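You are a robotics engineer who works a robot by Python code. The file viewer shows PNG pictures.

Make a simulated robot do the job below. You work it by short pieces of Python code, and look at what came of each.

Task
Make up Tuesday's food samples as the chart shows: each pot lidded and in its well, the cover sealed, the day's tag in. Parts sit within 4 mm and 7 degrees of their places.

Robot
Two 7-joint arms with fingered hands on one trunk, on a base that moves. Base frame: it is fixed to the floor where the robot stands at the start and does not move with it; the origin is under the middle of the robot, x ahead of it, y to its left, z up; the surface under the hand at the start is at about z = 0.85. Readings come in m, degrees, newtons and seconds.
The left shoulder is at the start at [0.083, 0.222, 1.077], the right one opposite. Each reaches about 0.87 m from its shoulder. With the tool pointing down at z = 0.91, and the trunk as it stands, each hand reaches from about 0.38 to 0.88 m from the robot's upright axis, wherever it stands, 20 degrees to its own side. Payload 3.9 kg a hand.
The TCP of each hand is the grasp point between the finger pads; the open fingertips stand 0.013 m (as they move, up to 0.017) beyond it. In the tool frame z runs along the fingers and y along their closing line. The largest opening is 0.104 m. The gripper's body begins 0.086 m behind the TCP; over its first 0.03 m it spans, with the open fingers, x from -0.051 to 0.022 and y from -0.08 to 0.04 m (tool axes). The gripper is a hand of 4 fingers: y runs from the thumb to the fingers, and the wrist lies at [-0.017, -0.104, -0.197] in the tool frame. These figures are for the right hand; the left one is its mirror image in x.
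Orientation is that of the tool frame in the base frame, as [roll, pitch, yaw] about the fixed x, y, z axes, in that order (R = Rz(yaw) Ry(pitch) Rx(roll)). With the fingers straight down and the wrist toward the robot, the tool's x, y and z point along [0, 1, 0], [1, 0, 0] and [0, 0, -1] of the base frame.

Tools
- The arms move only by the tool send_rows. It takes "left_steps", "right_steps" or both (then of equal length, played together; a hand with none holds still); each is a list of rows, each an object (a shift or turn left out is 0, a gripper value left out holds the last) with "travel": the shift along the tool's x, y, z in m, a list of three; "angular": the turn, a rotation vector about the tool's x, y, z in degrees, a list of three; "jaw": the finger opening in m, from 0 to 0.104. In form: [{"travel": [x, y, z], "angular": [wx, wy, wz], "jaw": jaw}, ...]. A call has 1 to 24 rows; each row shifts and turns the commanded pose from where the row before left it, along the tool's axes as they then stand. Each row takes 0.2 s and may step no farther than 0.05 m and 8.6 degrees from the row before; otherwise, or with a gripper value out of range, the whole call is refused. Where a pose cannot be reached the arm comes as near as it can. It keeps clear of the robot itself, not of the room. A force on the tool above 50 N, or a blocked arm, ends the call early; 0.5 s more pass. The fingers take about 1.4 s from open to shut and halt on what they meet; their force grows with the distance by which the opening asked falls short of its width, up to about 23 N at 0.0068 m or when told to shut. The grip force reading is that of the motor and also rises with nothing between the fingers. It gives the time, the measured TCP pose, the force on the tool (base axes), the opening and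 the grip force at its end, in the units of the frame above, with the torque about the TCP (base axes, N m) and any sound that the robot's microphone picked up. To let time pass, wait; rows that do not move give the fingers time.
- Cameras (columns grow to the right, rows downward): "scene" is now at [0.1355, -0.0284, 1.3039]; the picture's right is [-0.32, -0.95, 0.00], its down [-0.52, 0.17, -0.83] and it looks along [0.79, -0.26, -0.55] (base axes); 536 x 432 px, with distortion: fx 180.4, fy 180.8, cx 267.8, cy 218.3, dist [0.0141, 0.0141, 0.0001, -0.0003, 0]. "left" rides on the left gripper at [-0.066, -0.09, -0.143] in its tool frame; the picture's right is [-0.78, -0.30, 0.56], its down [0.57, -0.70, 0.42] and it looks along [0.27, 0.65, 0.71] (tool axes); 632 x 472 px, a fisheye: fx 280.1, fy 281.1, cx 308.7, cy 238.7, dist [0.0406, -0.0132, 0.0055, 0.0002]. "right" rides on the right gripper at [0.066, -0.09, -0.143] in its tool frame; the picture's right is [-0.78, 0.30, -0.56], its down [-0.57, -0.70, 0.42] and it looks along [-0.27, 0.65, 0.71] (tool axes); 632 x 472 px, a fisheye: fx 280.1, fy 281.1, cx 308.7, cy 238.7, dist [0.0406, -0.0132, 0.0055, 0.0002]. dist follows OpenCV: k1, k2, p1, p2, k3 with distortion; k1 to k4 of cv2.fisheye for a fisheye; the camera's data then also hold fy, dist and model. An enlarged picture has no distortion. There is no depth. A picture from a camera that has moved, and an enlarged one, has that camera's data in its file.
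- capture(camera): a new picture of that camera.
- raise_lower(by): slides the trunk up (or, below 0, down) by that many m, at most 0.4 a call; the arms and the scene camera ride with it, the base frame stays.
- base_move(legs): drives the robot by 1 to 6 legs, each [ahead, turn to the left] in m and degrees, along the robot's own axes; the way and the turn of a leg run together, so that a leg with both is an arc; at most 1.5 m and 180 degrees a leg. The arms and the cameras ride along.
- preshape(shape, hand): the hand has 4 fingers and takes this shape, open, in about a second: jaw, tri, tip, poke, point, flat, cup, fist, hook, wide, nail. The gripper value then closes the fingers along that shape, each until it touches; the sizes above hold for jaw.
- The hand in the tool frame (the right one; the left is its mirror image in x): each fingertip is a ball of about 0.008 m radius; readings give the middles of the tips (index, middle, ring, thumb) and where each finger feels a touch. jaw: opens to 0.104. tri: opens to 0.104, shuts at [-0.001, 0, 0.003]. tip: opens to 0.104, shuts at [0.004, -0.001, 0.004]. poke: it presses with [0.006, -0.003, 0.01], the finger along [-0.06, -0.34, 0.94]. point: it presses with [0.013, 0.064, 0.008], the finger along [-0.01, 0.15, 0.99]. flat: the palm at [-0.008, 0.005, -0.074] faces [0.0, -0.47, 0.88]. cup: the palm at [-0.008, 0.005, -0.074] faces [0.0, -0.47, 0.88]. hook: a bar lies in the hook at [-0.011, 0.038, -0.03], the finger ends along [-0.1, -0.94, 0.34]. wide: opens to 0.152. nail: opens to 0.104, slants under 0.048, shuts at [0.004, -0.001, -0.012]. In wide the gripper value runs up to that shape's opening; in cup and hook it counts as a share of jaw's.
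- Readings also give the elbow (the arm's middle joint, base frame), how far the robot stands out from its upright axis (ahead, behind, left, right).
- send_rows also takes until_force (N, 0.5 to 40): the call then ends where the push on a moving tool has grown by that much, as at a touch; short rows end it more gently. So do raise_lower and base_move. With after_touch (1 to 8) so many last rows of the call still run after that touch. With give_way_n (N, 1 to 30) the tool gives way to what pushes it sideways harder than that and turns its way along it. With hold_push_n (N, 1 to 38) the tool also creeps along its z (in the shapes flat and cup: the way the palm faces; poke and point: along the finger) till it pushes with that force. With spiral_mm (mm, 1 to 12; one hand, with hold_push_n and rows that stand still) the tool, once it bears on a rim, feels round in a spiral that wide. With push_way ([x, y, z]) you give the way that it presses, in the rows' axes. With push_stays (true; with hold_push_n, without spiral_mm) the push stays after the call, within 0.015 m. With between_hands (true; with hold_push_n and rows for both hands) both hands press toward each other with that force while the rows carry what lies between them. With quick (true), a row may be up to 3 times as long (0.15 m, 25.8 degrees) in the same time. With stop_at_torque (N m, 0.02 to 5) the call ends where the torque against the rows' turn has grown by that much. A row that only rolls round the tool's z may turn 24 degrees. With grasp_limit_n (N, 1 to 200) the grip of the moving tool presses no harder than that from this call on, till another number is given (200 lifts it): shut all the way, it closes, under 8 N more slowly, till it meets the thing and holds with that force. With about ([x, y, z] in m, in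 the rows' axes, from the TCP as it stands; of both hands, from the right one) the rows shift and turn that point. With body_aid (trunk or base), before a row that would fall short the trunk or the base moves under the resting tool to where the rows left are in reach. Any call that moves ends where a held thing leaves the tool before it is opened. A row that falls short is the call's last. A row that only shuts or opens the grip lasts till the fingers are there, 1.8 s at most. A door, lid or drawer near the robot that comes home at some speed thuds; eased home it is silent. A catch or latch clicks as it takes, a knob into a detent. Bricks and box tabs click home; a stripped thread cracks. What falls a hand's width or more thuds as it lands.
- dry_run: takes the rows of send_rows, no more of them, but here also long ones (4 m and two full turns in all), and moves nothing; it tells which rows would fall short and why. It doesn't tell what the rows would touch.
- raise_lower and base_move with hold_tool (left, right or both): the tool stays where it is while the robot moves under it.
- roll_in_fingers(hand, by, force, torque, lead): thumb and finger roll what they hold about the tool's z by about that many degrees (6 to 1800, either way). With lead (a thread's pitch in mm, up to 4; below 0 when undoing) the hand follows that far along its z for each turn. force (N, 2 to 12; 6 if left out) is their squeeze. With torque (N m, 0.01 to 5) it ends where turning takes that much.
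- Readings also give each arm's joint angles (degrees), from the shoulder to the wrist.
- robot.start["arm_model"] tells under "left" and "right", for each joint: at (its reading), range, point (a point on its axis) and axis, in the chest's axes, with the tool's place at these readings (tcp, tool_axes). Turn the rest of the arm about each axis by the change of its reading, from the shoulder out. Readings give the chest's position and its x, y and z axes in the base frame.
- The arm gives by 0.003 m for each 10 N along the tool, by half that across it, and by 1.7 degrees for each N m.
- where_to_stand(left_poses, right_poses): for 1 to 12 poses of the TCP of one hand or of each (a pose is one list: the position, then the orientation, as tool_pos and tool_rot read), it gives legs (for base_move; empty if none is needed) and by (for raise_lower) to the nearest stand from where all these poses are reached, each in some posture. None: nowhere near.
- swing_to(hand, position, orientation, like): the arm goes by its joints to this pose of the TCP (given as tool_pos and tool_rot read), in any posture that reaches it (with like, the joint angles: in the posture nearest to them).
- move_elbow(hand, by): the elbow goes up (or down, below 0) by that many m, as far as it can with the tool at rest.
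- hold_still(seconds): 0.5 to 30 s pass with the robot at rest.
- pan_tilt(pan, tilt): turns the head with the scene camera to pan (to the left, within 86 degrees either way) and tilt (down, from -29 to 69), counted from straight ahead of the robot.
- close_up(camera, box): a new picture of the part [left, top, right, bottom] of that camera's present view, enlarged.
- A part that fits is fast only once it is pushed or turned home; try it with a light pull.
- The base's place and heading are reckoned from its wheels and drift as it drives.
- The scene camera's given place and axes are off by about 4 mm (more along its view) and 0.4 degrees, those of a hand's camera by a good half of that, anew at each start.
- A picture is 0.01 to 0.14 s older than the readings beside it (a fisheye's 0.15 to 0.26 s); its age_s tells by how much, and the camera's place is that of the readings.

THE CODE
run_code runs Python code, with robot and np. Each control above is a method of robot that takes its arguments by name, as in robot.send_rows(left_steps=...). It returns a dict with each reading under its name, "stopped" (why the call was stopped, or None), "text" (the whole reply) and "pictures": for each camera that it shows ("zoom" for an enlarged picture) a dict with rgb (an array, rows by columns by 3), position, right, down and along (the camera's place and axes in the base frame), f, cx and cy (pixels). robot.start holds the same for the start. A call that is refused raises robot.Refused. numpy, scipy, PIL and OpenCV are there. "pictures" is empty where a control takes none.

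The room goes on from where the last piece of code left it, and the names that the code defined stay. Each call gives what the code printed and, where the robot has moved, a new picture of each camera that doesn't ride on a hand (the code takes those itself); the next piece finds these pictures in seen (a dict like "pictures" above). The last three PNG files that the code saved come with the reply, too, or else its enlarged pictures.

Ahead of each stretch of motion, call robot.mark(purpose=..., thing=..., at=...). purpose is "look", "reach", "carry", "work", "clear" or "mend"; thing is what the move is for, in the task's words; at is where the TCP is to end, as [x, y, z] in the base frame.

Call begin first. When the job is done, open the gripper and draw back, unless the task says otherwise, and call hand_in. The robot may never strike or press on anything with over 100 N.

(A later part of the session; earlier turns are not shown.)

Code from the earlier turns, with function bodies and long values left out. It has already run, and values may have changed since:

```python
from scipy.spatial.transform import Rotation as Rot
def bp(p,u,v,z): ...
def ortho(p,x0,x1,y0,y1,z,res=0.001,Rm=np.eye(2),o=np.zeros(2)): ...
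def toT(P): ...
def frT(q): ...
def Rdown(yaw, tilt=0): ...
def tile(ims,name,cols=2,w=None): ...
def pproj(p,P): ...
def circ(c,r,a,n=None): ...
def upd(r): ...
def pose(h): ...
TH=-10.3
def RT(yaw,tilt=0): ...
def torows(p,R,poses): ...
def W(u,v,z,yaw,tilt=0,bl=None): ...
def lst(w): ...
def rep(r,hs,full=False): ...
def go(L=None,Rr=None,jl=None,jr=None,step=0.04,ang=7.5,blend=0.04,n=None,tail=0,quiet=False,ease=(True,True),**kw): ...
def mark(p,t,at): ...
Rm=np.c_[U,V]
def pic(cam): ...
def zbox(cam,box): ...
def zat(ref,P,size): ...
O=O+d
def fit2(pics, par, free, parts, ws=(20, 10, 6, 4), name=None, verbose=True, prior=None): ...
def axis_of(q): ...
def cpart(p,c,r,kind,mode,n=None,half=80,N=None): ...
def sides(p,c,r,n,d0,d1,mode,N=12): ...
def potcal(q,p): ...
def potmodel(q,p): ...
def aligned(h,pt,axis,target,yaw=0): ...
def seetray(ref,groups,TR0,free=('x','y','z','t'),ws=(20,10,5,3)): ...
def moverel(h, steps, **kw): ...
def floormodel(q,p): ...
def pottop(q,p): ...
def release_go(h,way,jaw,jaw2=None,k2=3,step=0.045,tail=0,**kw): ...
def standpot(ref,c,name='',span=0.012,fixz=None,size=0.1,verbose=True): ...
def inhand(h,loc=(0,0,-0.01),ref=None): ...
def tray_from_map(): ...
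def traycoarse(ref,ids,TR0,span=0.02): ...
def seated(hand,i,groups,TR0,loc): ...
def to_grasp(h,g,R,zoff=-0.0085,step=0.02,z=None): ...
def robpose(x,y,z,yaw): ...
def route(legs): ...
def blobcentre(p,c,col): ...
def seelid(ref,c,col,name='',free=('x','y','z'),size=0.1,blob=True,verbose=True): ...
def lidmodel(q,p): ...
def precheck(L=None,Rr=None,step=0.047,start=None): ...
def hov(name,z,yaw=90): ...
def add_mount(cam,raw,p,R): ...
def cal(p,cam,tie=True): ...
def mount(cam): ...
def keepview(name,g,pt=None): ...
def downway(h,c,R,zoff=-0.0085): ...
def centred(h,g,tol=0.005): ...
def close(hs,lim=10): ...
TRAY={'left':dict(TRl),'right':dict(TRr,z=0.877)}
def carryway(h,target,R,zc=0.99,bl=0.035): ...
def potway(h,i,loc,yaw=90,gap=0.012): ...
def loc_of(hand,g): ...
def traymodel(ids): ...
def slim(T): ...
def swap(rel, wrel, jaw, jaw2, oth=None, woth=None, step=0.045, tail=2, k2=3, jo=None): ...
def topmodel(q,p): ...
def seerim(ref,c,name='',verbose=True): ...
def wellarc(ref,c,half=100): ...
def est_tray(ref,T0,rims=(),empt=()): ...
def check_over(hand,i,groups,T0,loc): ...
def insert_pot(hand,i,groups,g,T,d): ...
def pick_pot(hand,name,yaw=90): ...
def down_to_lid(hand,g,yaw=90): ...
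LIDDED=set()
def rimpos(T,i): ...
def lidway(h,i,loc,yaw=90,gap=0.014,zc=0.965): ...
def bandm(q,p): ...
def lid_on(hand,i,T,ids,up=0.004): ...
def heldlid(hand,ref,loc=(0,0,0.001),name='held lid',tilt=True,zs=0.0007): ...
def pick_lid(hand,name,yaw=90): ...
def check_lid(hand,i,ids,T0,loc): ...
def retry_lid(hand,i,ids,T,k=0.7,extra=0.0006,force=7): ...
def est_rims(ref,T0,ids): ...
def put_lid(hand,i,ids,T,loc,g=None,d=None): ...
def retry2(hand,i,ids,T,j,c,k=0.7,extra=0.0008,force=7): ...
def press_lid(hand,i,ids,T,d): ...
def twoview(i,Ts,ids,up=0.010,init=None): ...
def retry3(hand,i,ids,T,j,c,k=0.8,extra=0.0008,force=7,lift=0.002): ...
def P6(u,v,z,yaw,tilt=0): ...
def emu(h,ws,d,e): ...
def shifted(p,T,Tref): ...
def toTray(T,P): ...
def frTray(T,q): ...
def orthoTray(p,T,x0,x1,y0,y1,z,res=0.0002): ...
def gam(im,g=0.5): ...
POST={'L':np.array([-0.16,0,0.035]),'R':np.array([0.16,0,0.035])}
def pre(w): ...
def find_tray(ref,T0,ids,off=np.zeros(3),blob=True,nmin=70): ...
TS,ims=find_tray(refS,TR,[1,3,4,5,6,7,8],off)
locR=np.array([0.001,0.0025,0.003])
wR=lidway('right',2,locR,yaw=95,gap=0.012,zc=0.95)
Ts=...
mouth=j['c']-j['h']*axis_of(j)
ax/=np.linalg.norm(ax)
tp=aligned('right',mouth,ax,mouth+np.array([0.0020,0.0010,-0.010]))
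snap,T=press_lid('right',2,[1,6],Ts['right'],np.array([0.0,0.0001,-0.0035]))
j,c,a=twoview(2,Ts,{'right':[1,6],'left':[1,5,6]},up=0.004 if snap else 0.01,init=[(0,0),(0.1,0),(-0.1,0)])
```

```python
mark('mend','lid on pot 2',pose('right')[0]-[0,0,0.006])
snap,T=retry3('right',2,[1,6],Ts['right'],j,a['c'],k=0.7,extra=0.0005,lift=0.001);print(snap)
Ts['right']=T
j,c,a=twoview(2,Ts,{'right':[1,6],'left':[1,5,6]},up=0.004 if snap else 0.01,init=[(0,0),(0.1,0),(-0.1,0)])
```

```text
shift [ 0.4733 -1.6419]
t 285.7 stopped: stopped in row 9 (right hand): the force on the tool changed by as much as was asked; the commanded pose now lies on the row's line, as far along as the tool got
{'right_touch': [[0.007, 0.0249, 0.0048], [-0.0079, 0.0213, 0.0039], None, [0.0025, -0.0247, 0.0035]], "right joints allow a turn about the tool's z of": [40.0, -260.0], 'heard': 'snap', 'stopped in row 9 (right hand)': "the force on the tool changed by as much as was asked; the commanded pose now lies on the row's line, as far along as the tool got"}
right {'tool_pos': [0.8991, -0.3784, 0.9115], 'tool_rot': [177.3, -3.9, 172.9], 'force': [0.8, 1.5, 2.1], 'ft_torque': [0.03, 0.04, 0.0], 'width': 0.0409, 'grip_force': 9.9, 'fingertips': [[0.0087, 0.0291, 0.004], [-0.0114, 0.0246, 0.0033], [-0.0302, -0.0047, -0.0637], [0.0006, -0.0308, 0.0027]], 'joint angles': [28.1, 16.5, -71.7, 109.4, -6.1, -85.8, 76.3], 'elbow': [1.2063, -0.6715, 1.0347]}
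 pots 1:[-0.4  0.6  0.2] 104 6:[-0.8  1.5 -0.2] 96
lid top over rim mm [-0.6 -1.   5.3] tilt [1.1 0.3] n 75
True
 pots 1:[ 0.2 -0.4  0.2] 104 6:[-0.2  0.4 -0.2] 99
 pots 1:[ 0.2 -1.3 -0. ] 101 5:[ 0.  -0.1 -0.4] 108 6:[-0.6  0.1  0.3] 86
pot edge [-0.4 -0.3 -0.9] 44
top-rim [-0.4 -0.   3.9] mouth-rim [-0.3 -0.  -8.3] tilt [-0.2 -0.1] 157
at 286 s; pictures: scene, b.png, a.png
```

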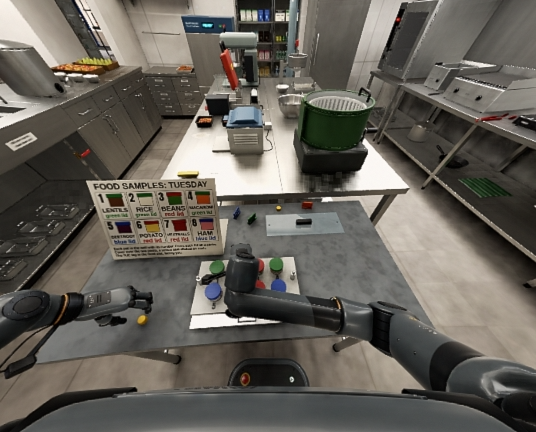

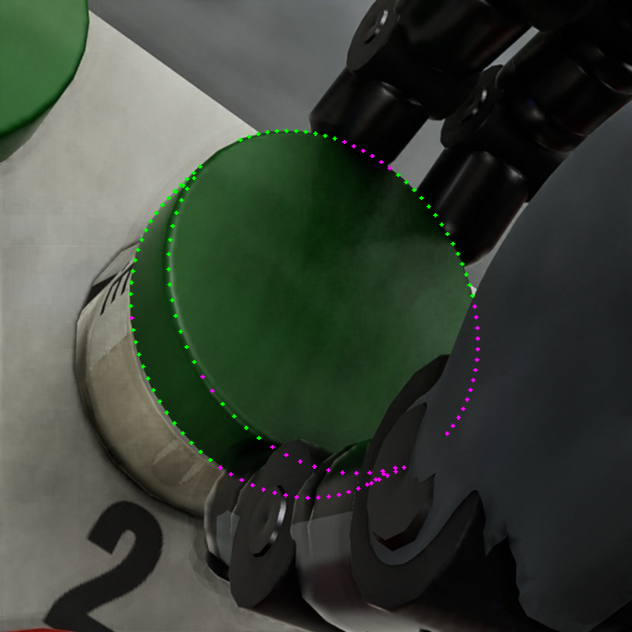

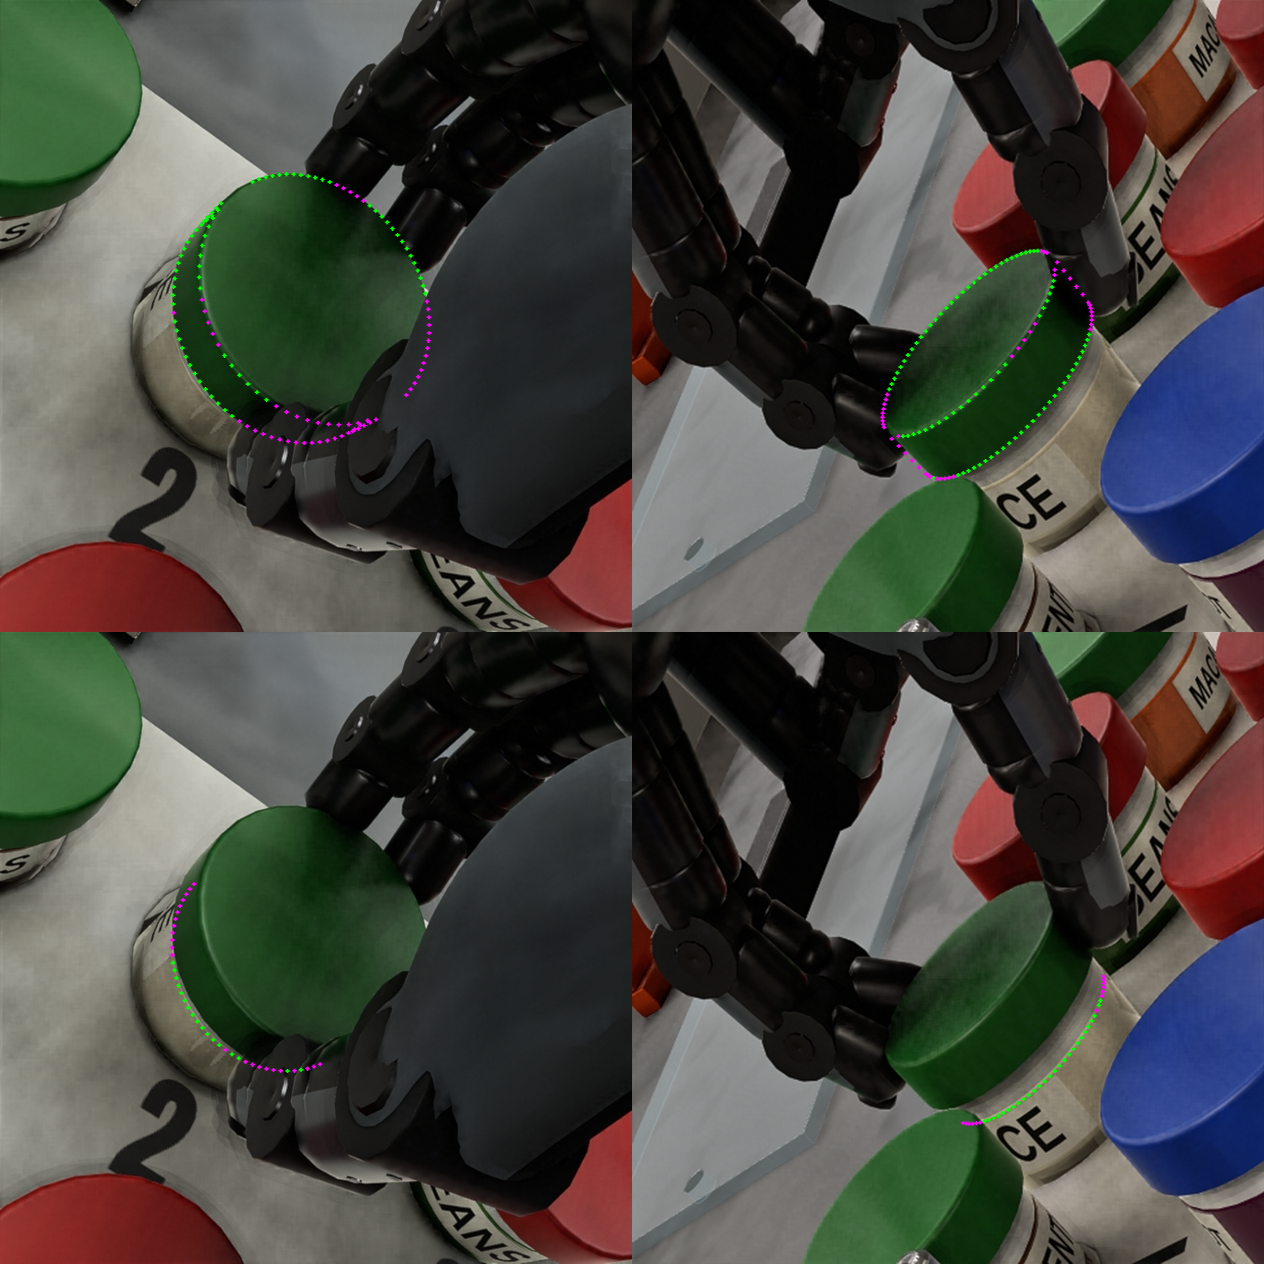

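```python
LIDDED.add(2);TRAY['right']=slim(Ts['right']);TRAY['left']=slim(Ts['left'])
refS=pic('scene');refL=pic('left');refR=pic('right')
zC=zbox('scene',[258,190,358,270]);zK=zbox('scene',[285,195,325,232])
zLk=zat(refL,frT([0.83,0.455,0.865]),0.13);zLh=zat(refL,frT([0.67,0.455,0.853]),0.09)
tile([zC,zK,zLk,zLh],'a.png')
tile([ortho(zC,0.62,1.04,0.36,0.60,0.853,0.0004,Rm,O)],'b.png',1)
```

```text
at 286 s; pictures: a.png, b.png
```

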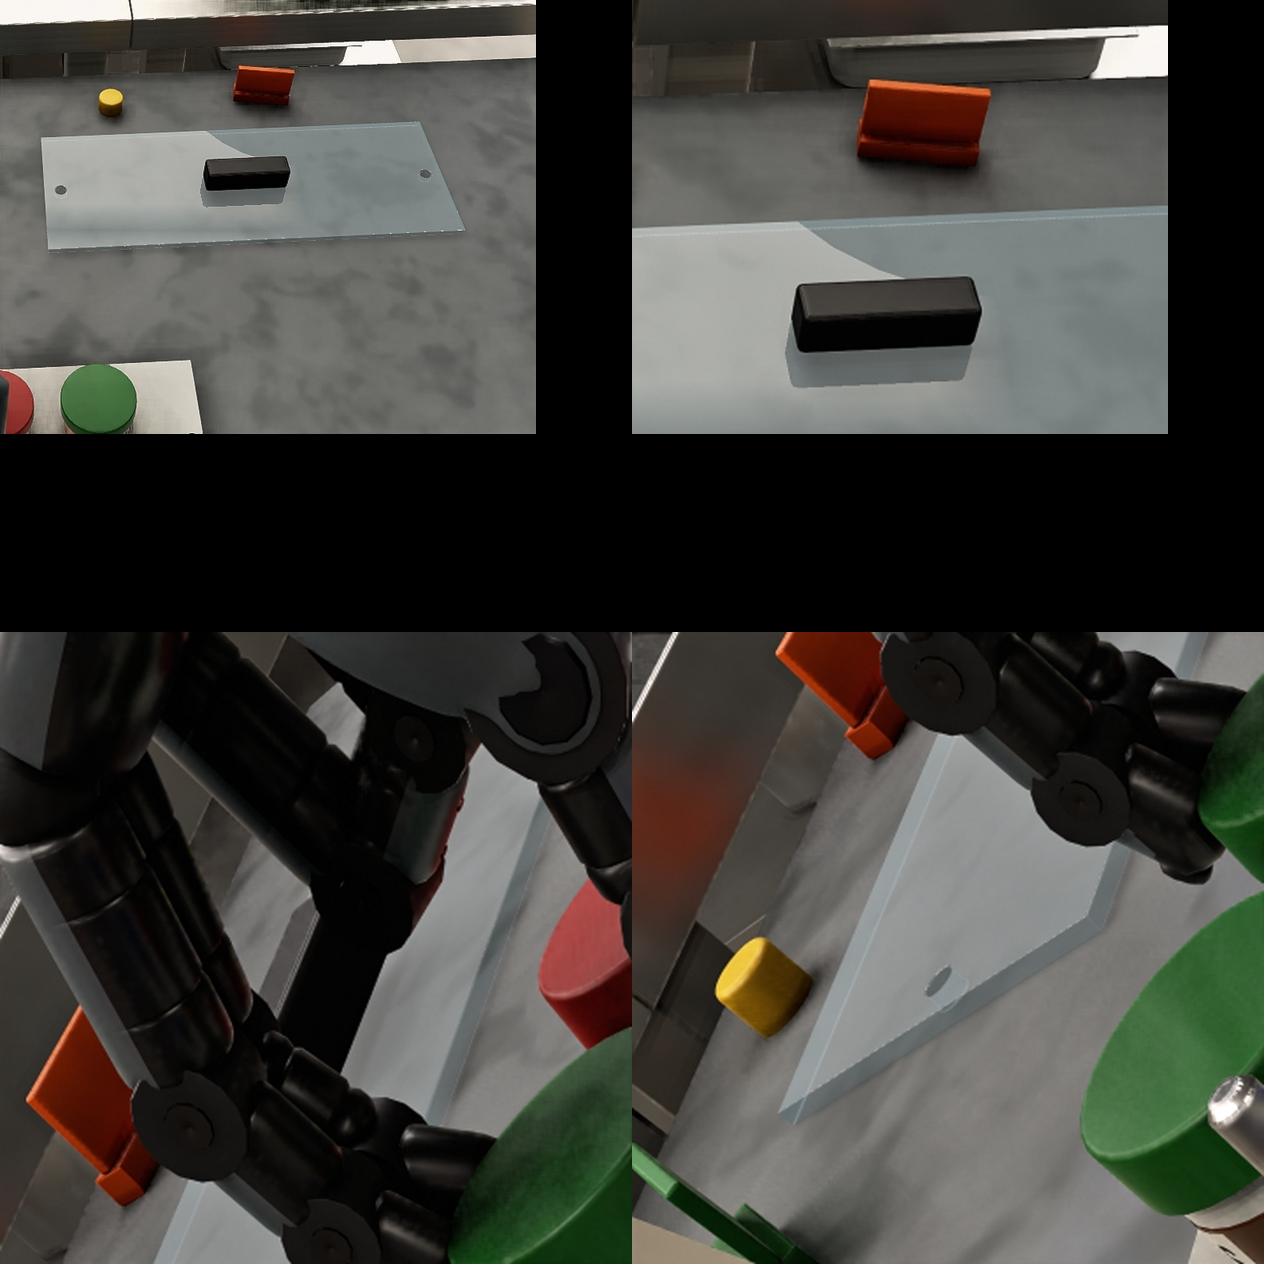

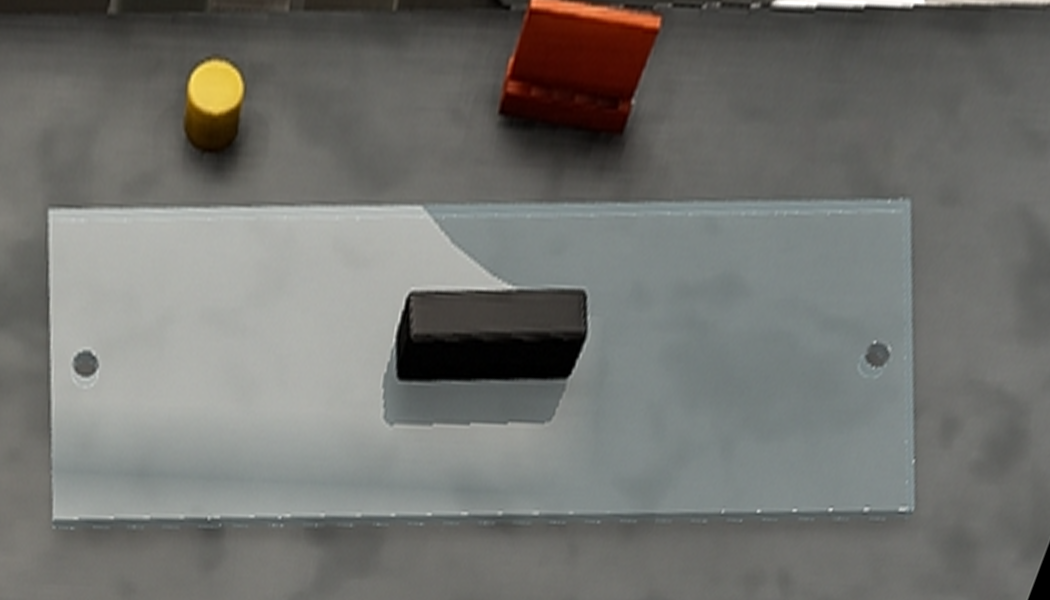

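```python
zC2=shifted(zC,TS,TRAY['right'])
def uvT(px,py,u0=0.62,v1=0.60,res=0.0004,z=0.853): return frT([u0+px*res,v1-py*res,z])
hs=[bp(zC2,*pproj(zC,uvT(*q))[0],0.8535) for q in ((85.5,363.5),(877,354))]
print([toT(h) for h in hs],np.linalg.norm(hs[1]-hs[0]));CC=(hs[0]+hs[1])/2;cy=np.degrees(np.arctan2(*(hs[1]-hs[0])[1::-1]));print(toT(CC),cy,cy-TH)
SEAL=dict(r=0.011,h=0.016,e=0.0015)
def sealmodel(q,p):
    c=np.array([q['x'],q['y'],q['z']]);n=axis_of(q)
    return [cpart(p,c-0.0006*n,q['r']-0.0003,'far','sat',n,85,30),cpart(p,c-(q['h']-0.0004)*n,q['r']-0.0002,'near','sat',n,85,30),cpart(p,c-0.0004*n,q['r']-q['e']*0.4,'near','out_dark',n,70,20)]+sides(p,c,q['r'],n,0.002,q['h']-0.002,'sat',8)
c=frT([0.245,0.088,0.865]);z=zat(refL,c,0.06);c=blobcentre(z,c-[0,0,0.008],'Y')+[0,0,0.008]
def sm(q,p): return sealmodel(dict(q,z=0.8495+q['h']),p)
s=fit2([z],dict(SEAL,x=c[0],y=c[1],z=c[2],a=0,b=0),['x','y'],sm,ws=(25,12),verbose=False)
s=fit2([z],s,['x','y','r','h'],sm,ws=(12,8,5,3));print(toT(s['c']))
tile(s['ims'],'a.png',1)
```

```text
[array([0.6627, 0.4576, 0.8535]), array([0.9813, 0.4615, 0.8535])] 0.31860407553657705
[0.822  0.4596 0.8535] -11.478464884228925 0.6925460090353504
 {'x': 0.5847, 'y': -0.4511, 'r': 0.011, 'h': 0.016, 'inl': 0.9479, 'n': 91.0}
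[0.2504 0.0886 0.865 ]
at 286 s; pictures: a.png
```

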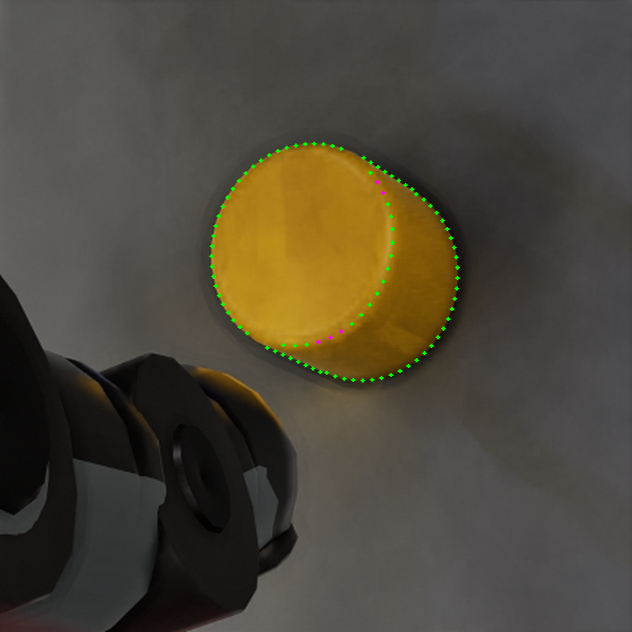

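```python
SEAL1=s['c'].copy();SEAL1[2]=0.8655
p,R=pose('right');YC=90+cy-TH
wR=[(np.r_[p[:2],0.955],R,0.025),(np.r_[CC[:2],0.95],RT(YC),0.03),(np.r_[CC[:2],0.905],RT(YC))]
if precheck(None,wR):
    mark('reach','cover',np.r_[CC[:2],0.868])
    r=release_go('right',wR,0.058,0.045,k2=4,tail=2)
refR=pic('right');zk=zat(refR,CC+[0,0,0.01],0.11);zh=zat(refR,hs[0],0.06)
tile([refR,zk,zh,zat(refR,frT([0.715,0.555,0.86]),0.06)],'a.png')
```

```text
check: 12 rows; every row is in reach ; arms apart 0.188 chart 0.120
t 289.6 stopped: None
{'left_mean force': [0.0, 0.03, 0.2], 'right_mean force': [-0.15, 0.32, -0.59], "right joints allow a turn about the tool's z of": [100.0, -90.0]}
right {'tool_pos': [1.2219, -0.21, 0.9035], 'tool_rot': [-179.5, 0.2, 168.5], 'force': [-0.9, -0.7, 0.1], 'ft_torque': [-0.04, -0.02, -0.01], 'width': 0.0447, 'grip_force': 0.1, 'fingertips': [[0.0101, 0.0302, 0.0046], [-0.0106, 0.0307, 0.004], [-0.0291, -0.0066, -0.0537], [0.0006, -0.0308, 0.0027]], 'joint angles': [36.5, 35.7, -45.2, 84.8, 25.5, -60.8, 45.3], 'elbow': [1.305, -0.6551, 1.1043]}
 rows 13 off mm [ 0.2 -1.  -1.5]
at 290 s; pictures: scene, a.png
```

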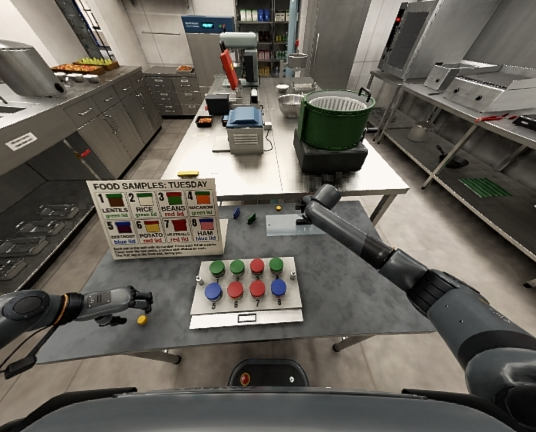

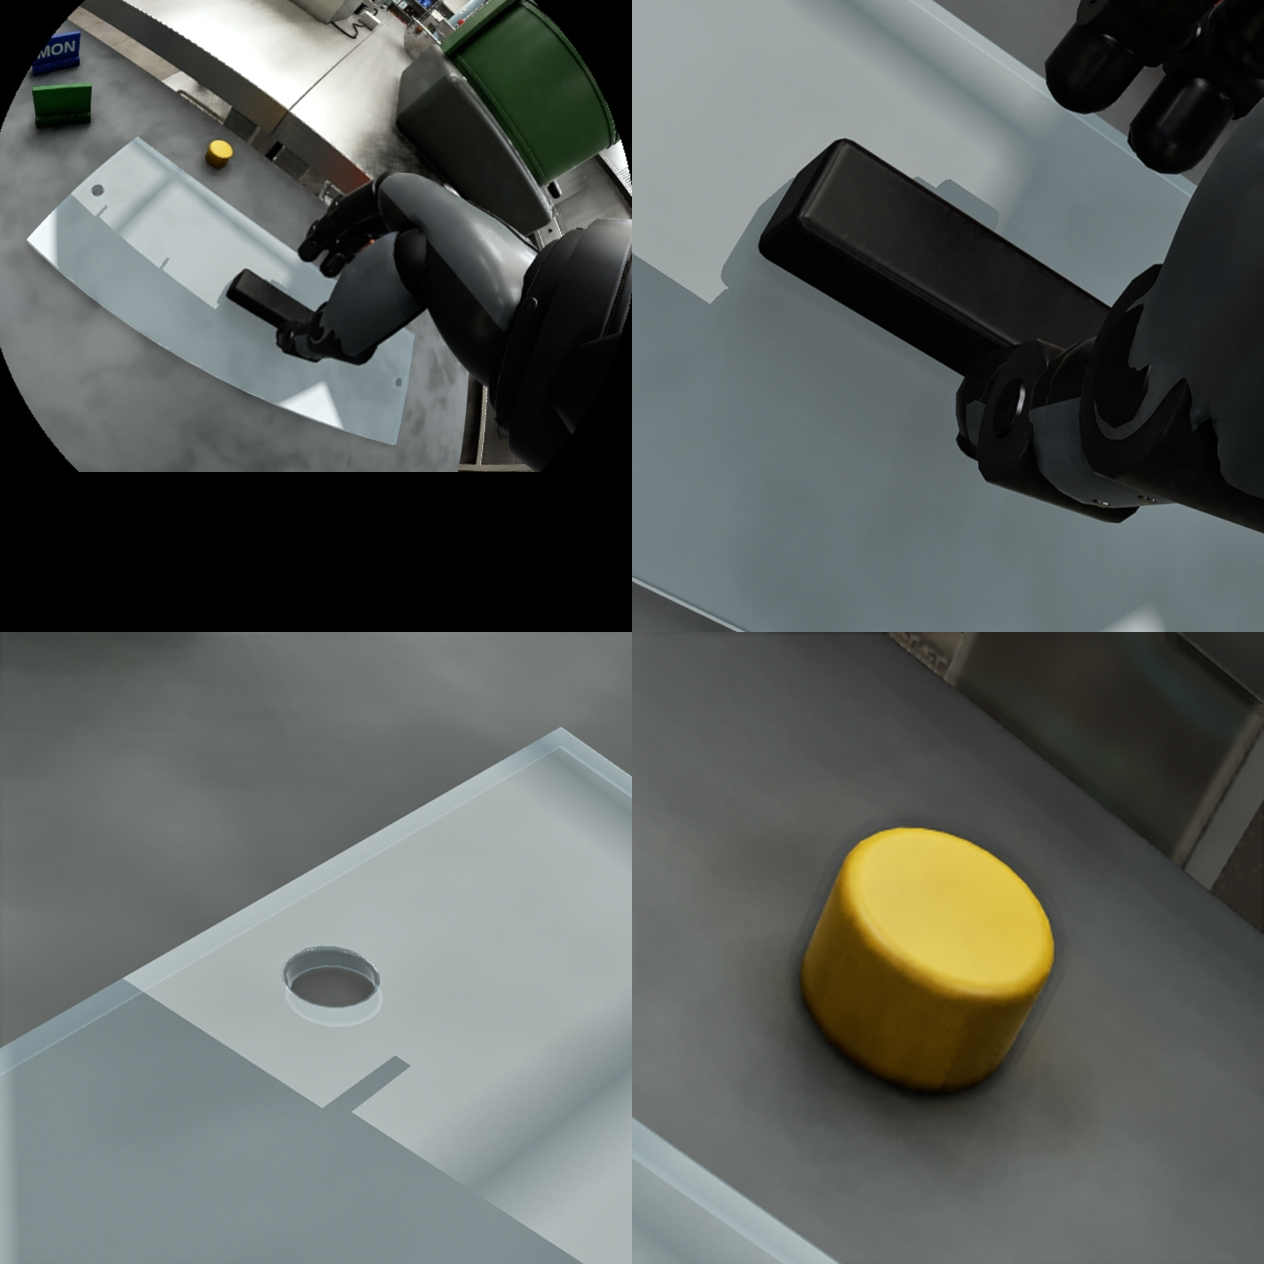

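```python
zh2=zbox('right',[378,362,418,402])
def holemodel(q,p):
    c=np.array([q['x'],q['y'],q['z']]);a=np.linspace(0,2*np.pi,48,endpoint=False)
    return [(circ(c,q['r'],a,None),circ(c,q['r'],a+0.01,None),c[None],'out_light')]
c1=bp(zh,331,976-632,0.8535);c2=bp(refR,398,382,0.8535)
f1=fit2([zh],dict(x=c1[0],y=c1[1],z=0.8535,r=0.005),['x','y','r'],holemodel,ws=(10,6,4,3))
f2=fit2([zh2],dict(x=c2[0],y=c2[1],z=0.8535,r=0.005),['x','y','r'],holemodel,ws=(25,12,6,4))
print(np.linalg.norm(f1['c']-f2['c']),(f1['c']+f2['c'])/2,CC,np.degrees(np.arctan2(*(f2['c']-f1['c'])[1::-1])))
def seeseal(ref,c,size=0.06):
    z=zat(ref,c,size);c=blobcentre(z,c-[0,0,0.008],'Y')+[0,0,0.008]
    s=fit2([z],dict(SEAL,x=c[0],y=c[1],z=c[2],a=0,b=0),['x','y'],sealmodel,ws=(25,12,8),verbose=False)
    return fit2([z],s,['x','y','z'],sealmodel,ws=(8,5,3))
s2=seeseal(refR,frT([0.715,0.555,0.8655]));print(toT(s2['c']))
CC2=(f1['c']+f2['c'])/2;TC=dict(x=CC2[0],y=CC2[1],z=0.8535,t=np.arctan2(*(f2['c']-f1['c'])[1::-1]))
tile([f1['ims'][0],f2['ims'][0],s2['ims'][0],gam(orthoTray(zk,TC,-0.05,0.05,-0.04,0.04,0.8715,0.00016))],'a.png')
```

```text
{'x': 1.0624, 'y': -0.1799, 'r': 0.0052, 'inl': 0.9583, 'n': 46.0}
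 {'x': 1.3757, 'y': -0.2421, 'r': 0.005, 'inl': 0.9091, 'n': 40.0}
0.31945203345716533 [ 1.2191 -0.211   0.8535] [ 1.2217 -0.209   0.8535] -11.23853255329246
 {'x': 1.1334, 'y': -0.0943, 'z': 0.8667, 'inl': 0.9479, 'n': 91.0}
[0.7115 0.5531 0.8667]
at 290 s; pictures: a.png
```

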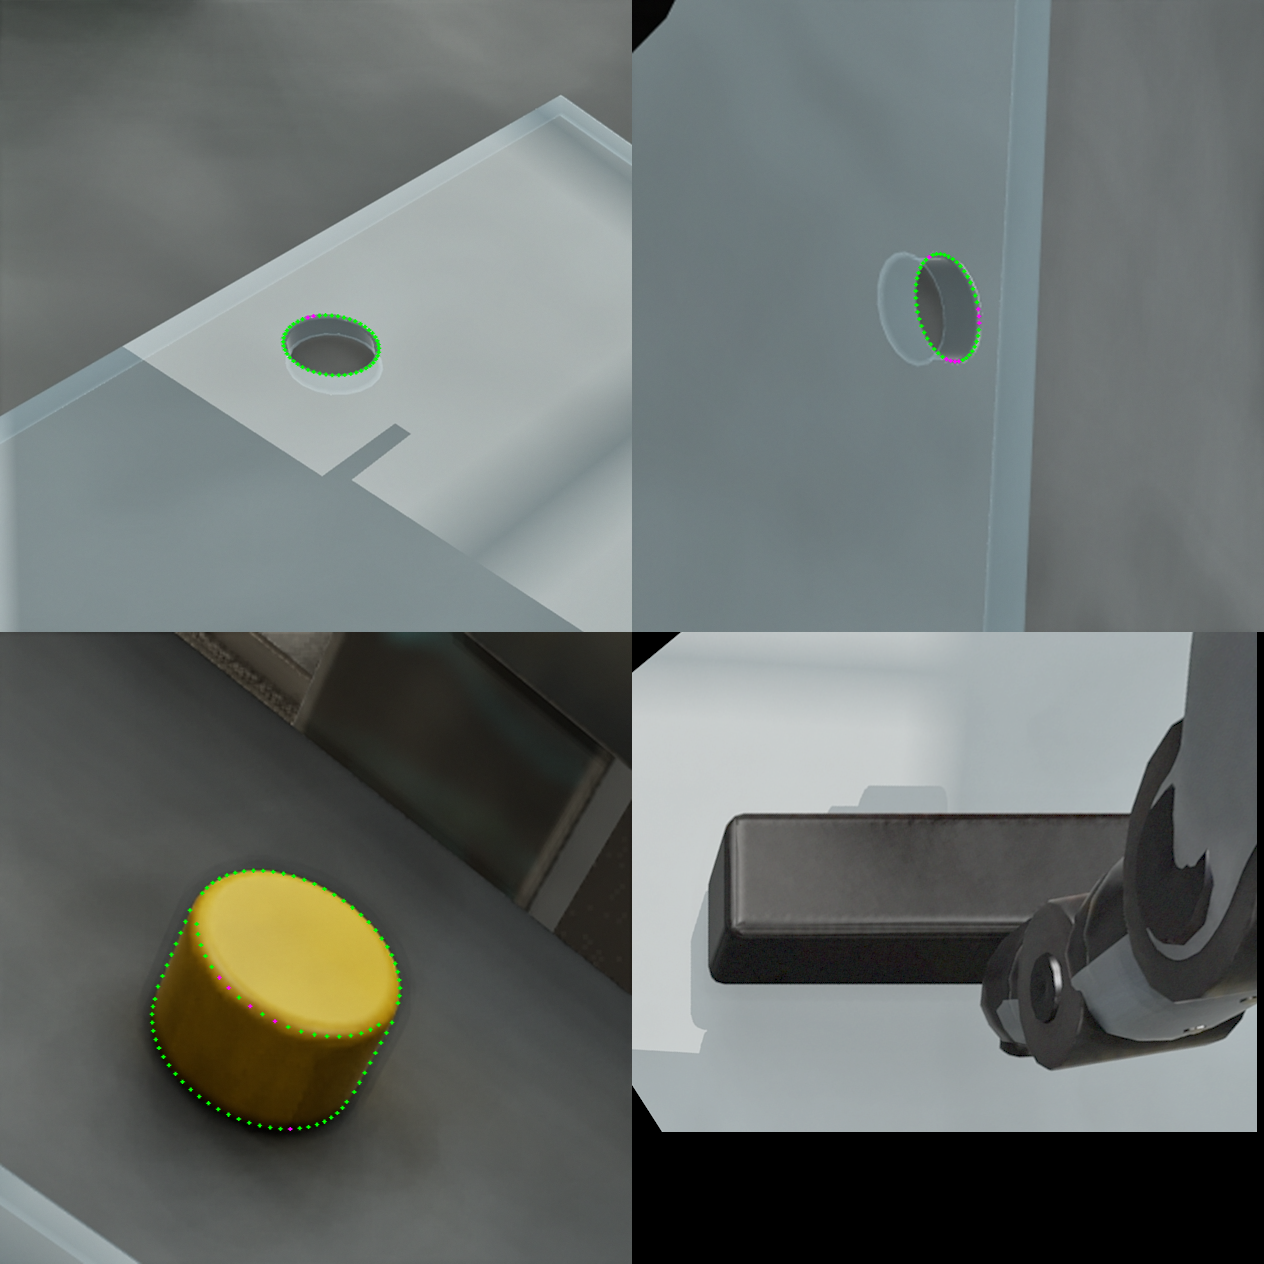

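```python
SEAL2=s2['c'].copy();SEAL2[2]=0.8655
def heldseal(hand,ref,loc,zs=0.002,tilt=False,name='seal'):
    p,R=pose(hand);c=p+R@np.array(loc);z=zat(ref,c-[0,0,0.006],0.055);best=None;n0=-R[:,2];a0,b0=n0[0]/n0[2],n0[1]/n0[2]
    for d in ((0,0),(0.002,0),(-0.002,0),(0,0.002),(0,-0.002)):
        g=fit2([z],dict(SEAL,x=c[0]+d[0],y=c[1]+d[1],z=c[2],a=a0,b=b0),['x','y'],sealmodel,ws=(25,12),verbose=False)
        g=fit2([z],g,['x','y','z']+(['a','b'] if tilt else []),sealmodel,ws=(10,6,4,3),verbose=False,prior={'z':(c[2],zs)})
        if best is None or g['n']>best['n']:best=g
    g=best;g['p']=z;g['bot']=g['c']-g['h']*axis_of(g);g['loc']=R.T@(g['c']-p)
    print(name,'top',g['c'],'in tool mm',np.round(g['loc']*1000,1),'tilt',np.round(np.degrees([g['a'],g['b']]),1),'n',g['n']);return g
def descent(h,t,R,n=6):
    p,_=pose(h);fr=[0.5,0.9,1,1,1,1];zz=[0.2,0.42,0.64,0.82,0.94,1]
    return torows(*pose(h),[(np.r_[p[:2]+(t[:2]-p[:2])*f,p[2]+(t[2]-p[2])*k],R) for f,k in zip(fr,zz)])+[{'travel':[0,0,0]}]*2
RL=RT(30);tL=np.r_[SEAL1[:2],0.8645]-0.001*RL[:,1]
RR=Rdown(90+np.degrees(TC['t']));tR=np.r_[CC2[:2],0.869]+0.0008*RR[:,0]
mark('reach','cover',tR)
r=upd(robot.send_rows(left_steps=descent('left',tL,RL),right_steps=descent('right',tR,RR),until_force=3));rep(r,['left','right'])
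gL=heldseal('left',pic('left'),(0,0.001,-0.001));refR=pic('right');zk=zat(refR,CC2+[0,0,0.01],0.10)
print('off',np.round((pose('left')[0]-tL)*1000,1),np.round((pose('right')[0]-tR)*1000,1))
tile([gL['ims'][0],zk],'a.png')
```

```text
t 291.8 stopped: None
{'left_mean force': [0.3, -0.15, -0.38], 'right_mean force': [0.0, -0.38, -0.14], "left joints allow a turn about the tool's z of": [170.0, -100.0], "right joints allow a turn about the tool's z of": [90.0, -80.0]}
left {'tool_pos': [0.5821, -0.4487, 0.8638], 'tool_rot': [179.8, 0.1, 107.6], 'force': [-0.1, 0.8, 0.1], 'ft_torque': [0.03, -0.01, 0.02], 'width': 0.0443, 'grip_force': 0.0, 'fingertips': [[-0.01, 0.03, 0.0036], [0.0102, 0.0301, 0.0031], [0.0301, -0.0067, -0.0539], [0.0003, -0.0313, 0.0033]], 'joint angles': [-50.4, 62.3, 17.4, 125.2, 95.3, -52.0, -65.1], 'elbow': [0.4199, -0.7794, 1.208]}
right {'tool_pos': [1.2194, -0.2101, 0.8691], 'tool_rot': [180.0, 0.3, 168.5], 'force': [0.8, -1.2, 0.4], 'ft_torque': [0.01, 0.01, -0.02], 'width': 0.0447, 'grip_force': 0.1, 'fingertips': [[0.0101, 0.0302, 0.0046], [-0.0106, 0.0307, 0.004], [-0.0291, -0.0066, -0.0537], [0.0006, -0.0308, 0.0027]], 'joint angles': [35.0, 33.7, -46.7, 81.0, 22.3, -56.5, 46.3], 'elbow': [1.2941, -0.6565, 1.091]}
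seal top [ 0.5831 -0.4504  0.8644] in tool mm [-1.9  0.4 -0.5] tilt [-0.2  0. ] n 87
off [-1.7  2.7 -0.7] [1.1 0.7 0.1]
at 292 s; pictures: scene, a.png
```

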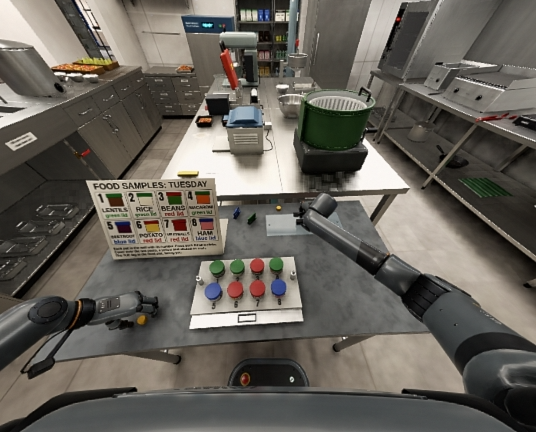

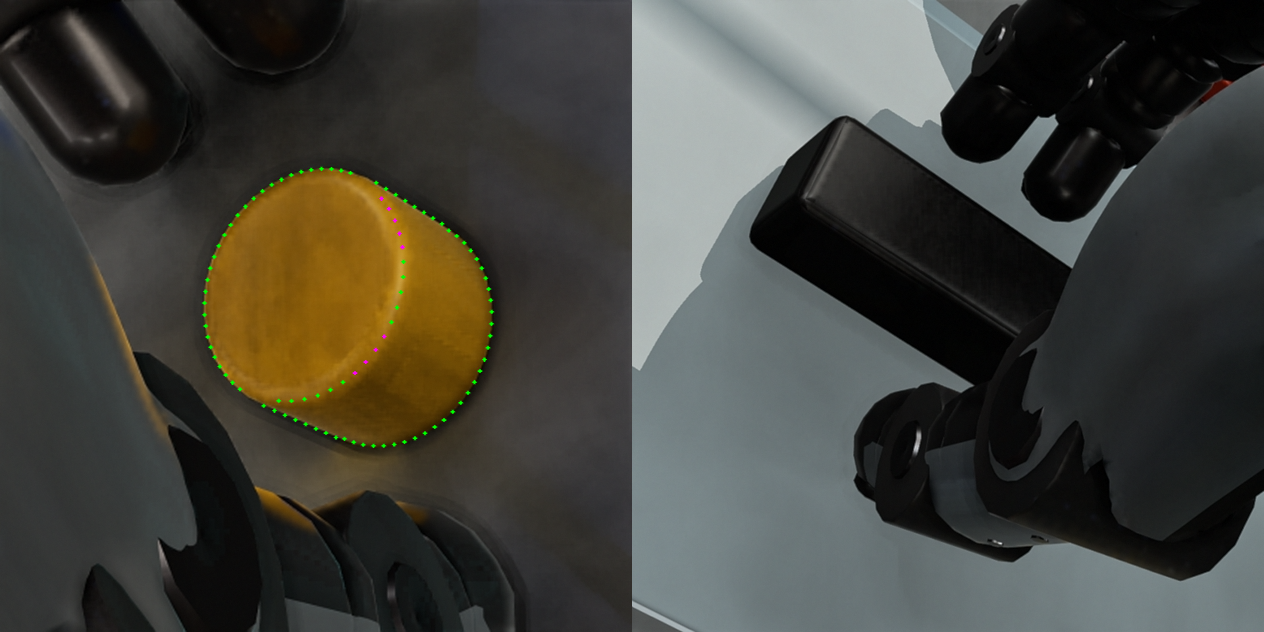

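```python
r=upd(robot.send_rows(left_steps=[{'travel':[-0.0022,0,0],'jaw':0.035},{'jaw':0.0},{'travel':[0,0,0]}],right_steps=[{'jaw':0.035},{'jaw':0.0},{'travel':[0,0,0]}],grasp_limit_n=14));rep(r,['left','right'])
gL=heldseal('left',pic('left'),(0.0005,0.001,-0.001));refR=pic('right');zk=zat(refR,CC2+[0,0,0.01],0.10)
def seehole(ref,c,r=0.0051,size=0.035,free=('x','y'),ws=(40,20,10,5,3)):
    z=zat(ref,c,size);f=fit2([z],dict(x=c[0],y=c[1],z=c[2],r=r),list(free),holemodel,ws=ws,verbose=False);f['p']=z;return f
h1=seehole(refR,f1['c']);h2=seehole(refR,f2['c']);print(h1['c'],h1['n'],h2['c'],h2['n'],np.linalg.norm(h1['c']-h2['c']))
tile([gL['ims'][0],zk,h1['ims'][0],h2['ims'][0]],'a.png')
```

```text
t 294.3 stopped: None
{'left_mean force': [0.29, 0.2, 0.76], 'left_touch': [[-0.0052, 0.0105, 0.0045], [0.0076, 0.0073, 0.0042], None, [-0.0002, -0.0113, 0.0038]], 'right_mean force': [-0.14, -0.32, -0.32], 'right_touch': [[0.0078, 0.0081, 0.0037], [-0.0112, 0.0093, 0.003], None, [0.0, -0.0108, 0.0035]], "left joints allow a turn about the tool's z of": [170.0, -100.0], "right joints allow a turn about the tool's z of": [90.0, -80.0]}
left {'tool_pos': [0.5822, -0.4536, 0.8656], 'tool_rot': [179.8, 0.1, 107.6], 'force': [0.6, 0.2, 1.1], 'ft_torque': [0.04, -0.01, 0.03], 'width': 0.0127, 'grip_force': 11.1, 'fingertips': [[-0.008, 0.0138, 0.004], [0.0108, 0.0129, 0.0032], [0.0301, -0.0075, -0.0599], [0.0004, -0.0172, 0.0031]], 'joint angles': [-51.1, 62.0, 17.7, 125.6, 95.2, -51.9, -65.2], 'elbow': [0.4221, -0.7817, 1.2087]}
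right {'tool_pos': [1.2195, -0.2103, 0.869], 'tool_rot': [180.0, 0.3, 168.5], 'force': [-0.4, -0.8, -0.1], 'ft_torque': [0.01, 0.02, -0.01], 'width': 0.0153, 'grip_force': 14.6, 'fingertips': [[0.0075, 0.0136, 0.0034], [-0.0107, 0.0136, 0.0028], [-0.0303, -0.0067, -0.0611], [-0.0002, -0.0168, 0.0029]], 'joint angles': [35.0, 33.7, -46.7, 81.0, 22.4, -56.5, 46.3], 'elbow': [1.2941, -0.6565, 1.091]}
seal top [ 0.5839 -0.4512  0.8659] in tool mm [ 1.8  2.4 -0.3] tilt [-0.2  0. ] n 52
[ 1.0633 -0.1778  0.8535] 39 [ 1.3771 -0.2403  0.8535] 35 0.3199446979083387
at 294 s; pictures: scene, a.png
```

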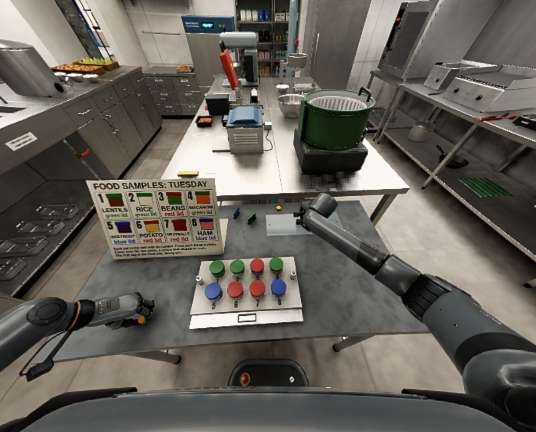

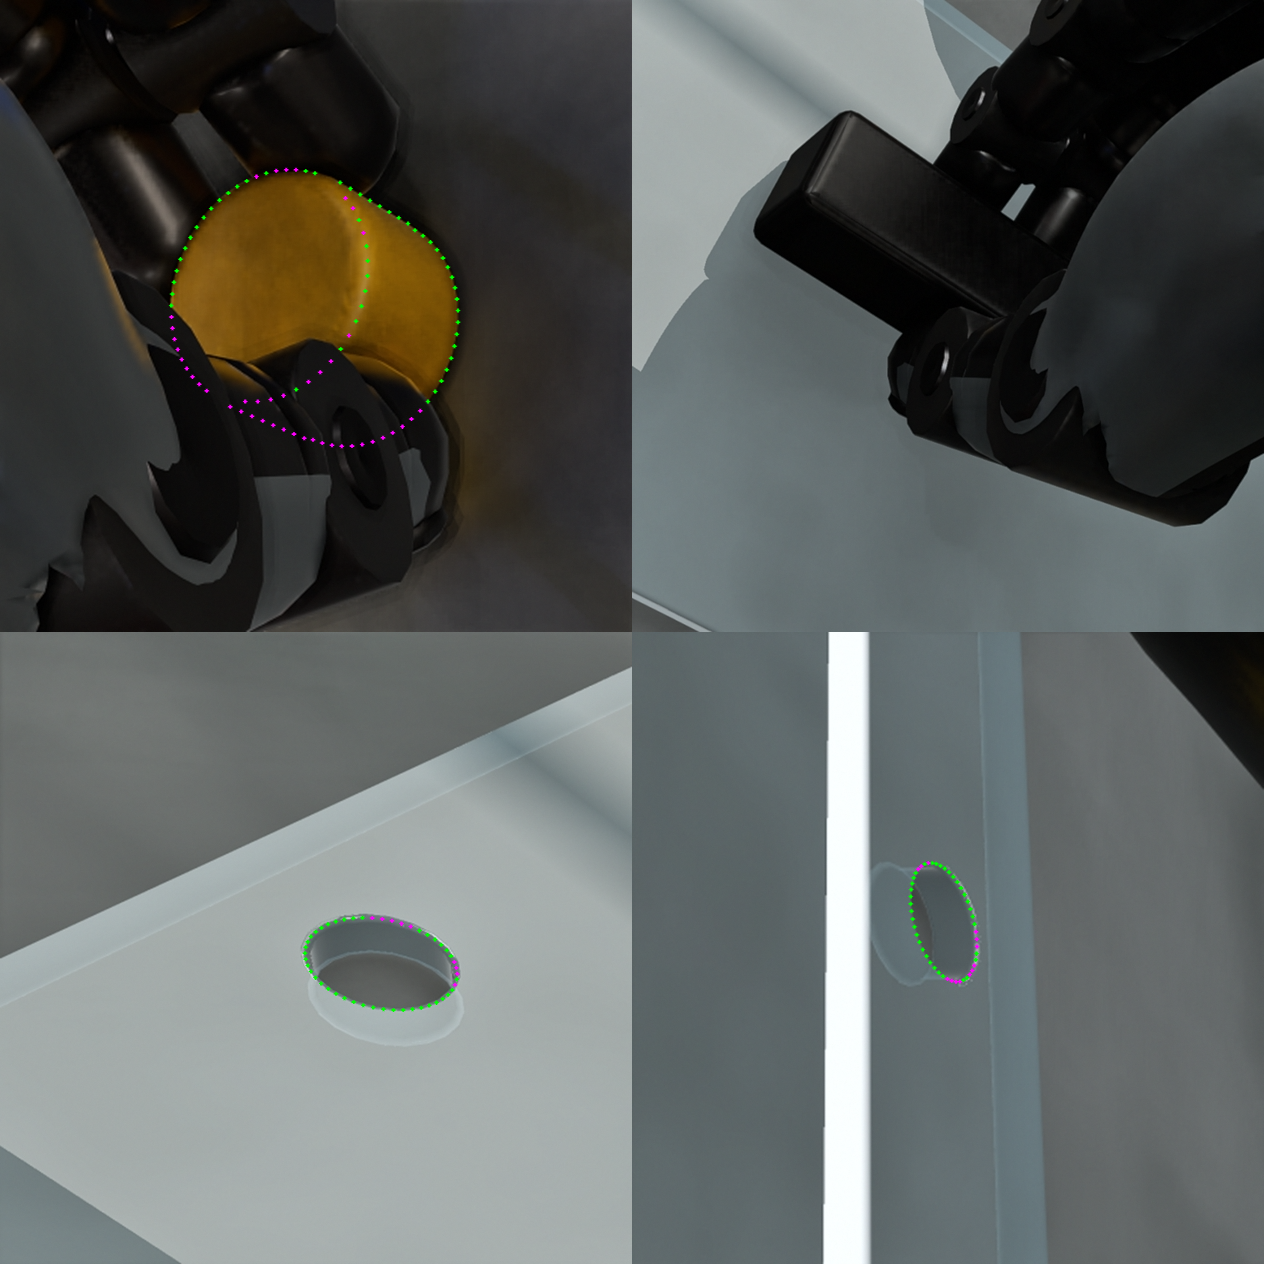

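```python
p,R=pose('right');HL=[R.T@(h['c']-p) for h in (h1,h2)];print(np.round(np.array(HL)*1000,1))
locS=gL['loc'].copy()
Tm=slim(TRAY['right']);Tm['t']=-0.1965
def cover_pose(h1w,h2w,t1,t2,z):
    # hand pose that puts the holes (now at h1w,h2w, top face) level over t1,t2 with the top face at height z
    p,R=pose('right');a=(h2w-h1w);a/=np.linalg.norm(a);b=np.r_[(t2-t1)[:2],0];b/=np.linalg.norm(b)
    ax=np.cross(a,b);s=np.linalg.norm(ax);Q=Rot.from_rotvec(ax/s*np.arcsin(s) if s>1e-9 else ax).as_matrix()
    return (np.r_[((t1+t2)/2)[:2],z]+Q@(p-(h1w+h2w)/2),Q@R)
PL,PR=frTray(Tm,POST['L']),frTray(Tm,POST['R']);print(toT(PL),toT(PR))
tp=cover_pose(h1['c'],h2['c'],PL,PR,0.9275+0.010+0.004)
wR=[(np.r_[p[:2],0.975],R,0.04),(np.r_[frT([0.75,0.25,0])[:2],0.985],tp[1],0.06),(np.r_[tp[0][:2],0.985],tp[1],0.02),tp]
pl,Rl=pose('left')
wL=[(np.r_[pl[:2],0.93],Rl,0.04),W(0.315,0.19,0.96,30)]
if precheck(wL,wR,step=0.035):
    mark('carry','cover over the two posts',tp[0])
    r=go(L=wL,Rr=wR,step=0.035,tail=3)
refR=pic('right');refL=pic('left');tile([refL,refR],'a.png')
```

```text
[[ 159.6    0.7   14.7]
 [-160.3    2.    16.3]]
[0.4131 0.1865 0.9117] [0.733  0.1916 0.9117]
check: 17 rows; every row is in reach ; arms apart 0.164 chart 0.105
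t 298.4 stopped: None
{'left_mean force': [-0.05, -0.14, 0.45], 'left_touch': [[-0.0051, 0.0101, 0.0038], [0.0081, 0.0084, 0.0041], None, [0.0002, -0.0115, 0.0038]], 'right_mean force': [0.29, 0.13, -3.23], 'right_touch': [[0.0074, 0.009, 0.0032], [-0.0111, 0.009, 0.0029], None, [-0.0011, -0.0111, 0.003]], "left joints allow a turn about the tool's z of": [180.0, -60.0], "right joints allow a turn about the tool's z of": [20.0, -270.0]}
left {'tool_pos': [0.6704, -0.3647, 0.9585], 'tool_rot': [-179.9, -0.5, 108.0], 'force': [-0.4, 0.5, 1.1], 'ft_torque': [0.0, 0.0, 0.0], 'width': 0.0128, 'grip_force': 14.0, 'fingertips': [[-0.008, 0.0138, 0.004], [0.0114, 0.0125, 0.0032], [0.0297, -0.0039, -0.0649], [0.0004, -0.016, 0.0029]], 'joint angles': [-31.5, 72.8, 13.8, 131.3, 91.1, -55.0, -38.7], 'elbow': [0.4079, -0.6933, 1.2134]}
right {'tool_pos': [0.9213, -0.4221, 0.9568], 'tool_rot': [179.8, -0.1, 169.0], 'force': [-0.5, 0.0, -3.6], 'ft_torque': [0.02, 0.02, 0.0], 'width': 0.0153, 'grip_force': 14.8, 'fingertips': [[0.0075, 0.0136, 0.0034], [-0.0107, 0.0136, 0.0028], [-0.0292, -0.0057, -0.064], [-0.0002, -0.0168, 0.0029]], 'joint angles': [29.5, 18.4, -72.3, 121.0, -3.6, -101.8, 77.6], 'elbow': [1.2151, -0.6699, 1.0396]}
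 rows 20 left off mm [ 1.1  1.  -1.5] deg [0.44 0.25 0.17]
 rows 20 right off mm [ 0.7  0.2 -0.2] deg [0.27 0.35 0.49]
at 298 s; pictures: scene, a.png
```

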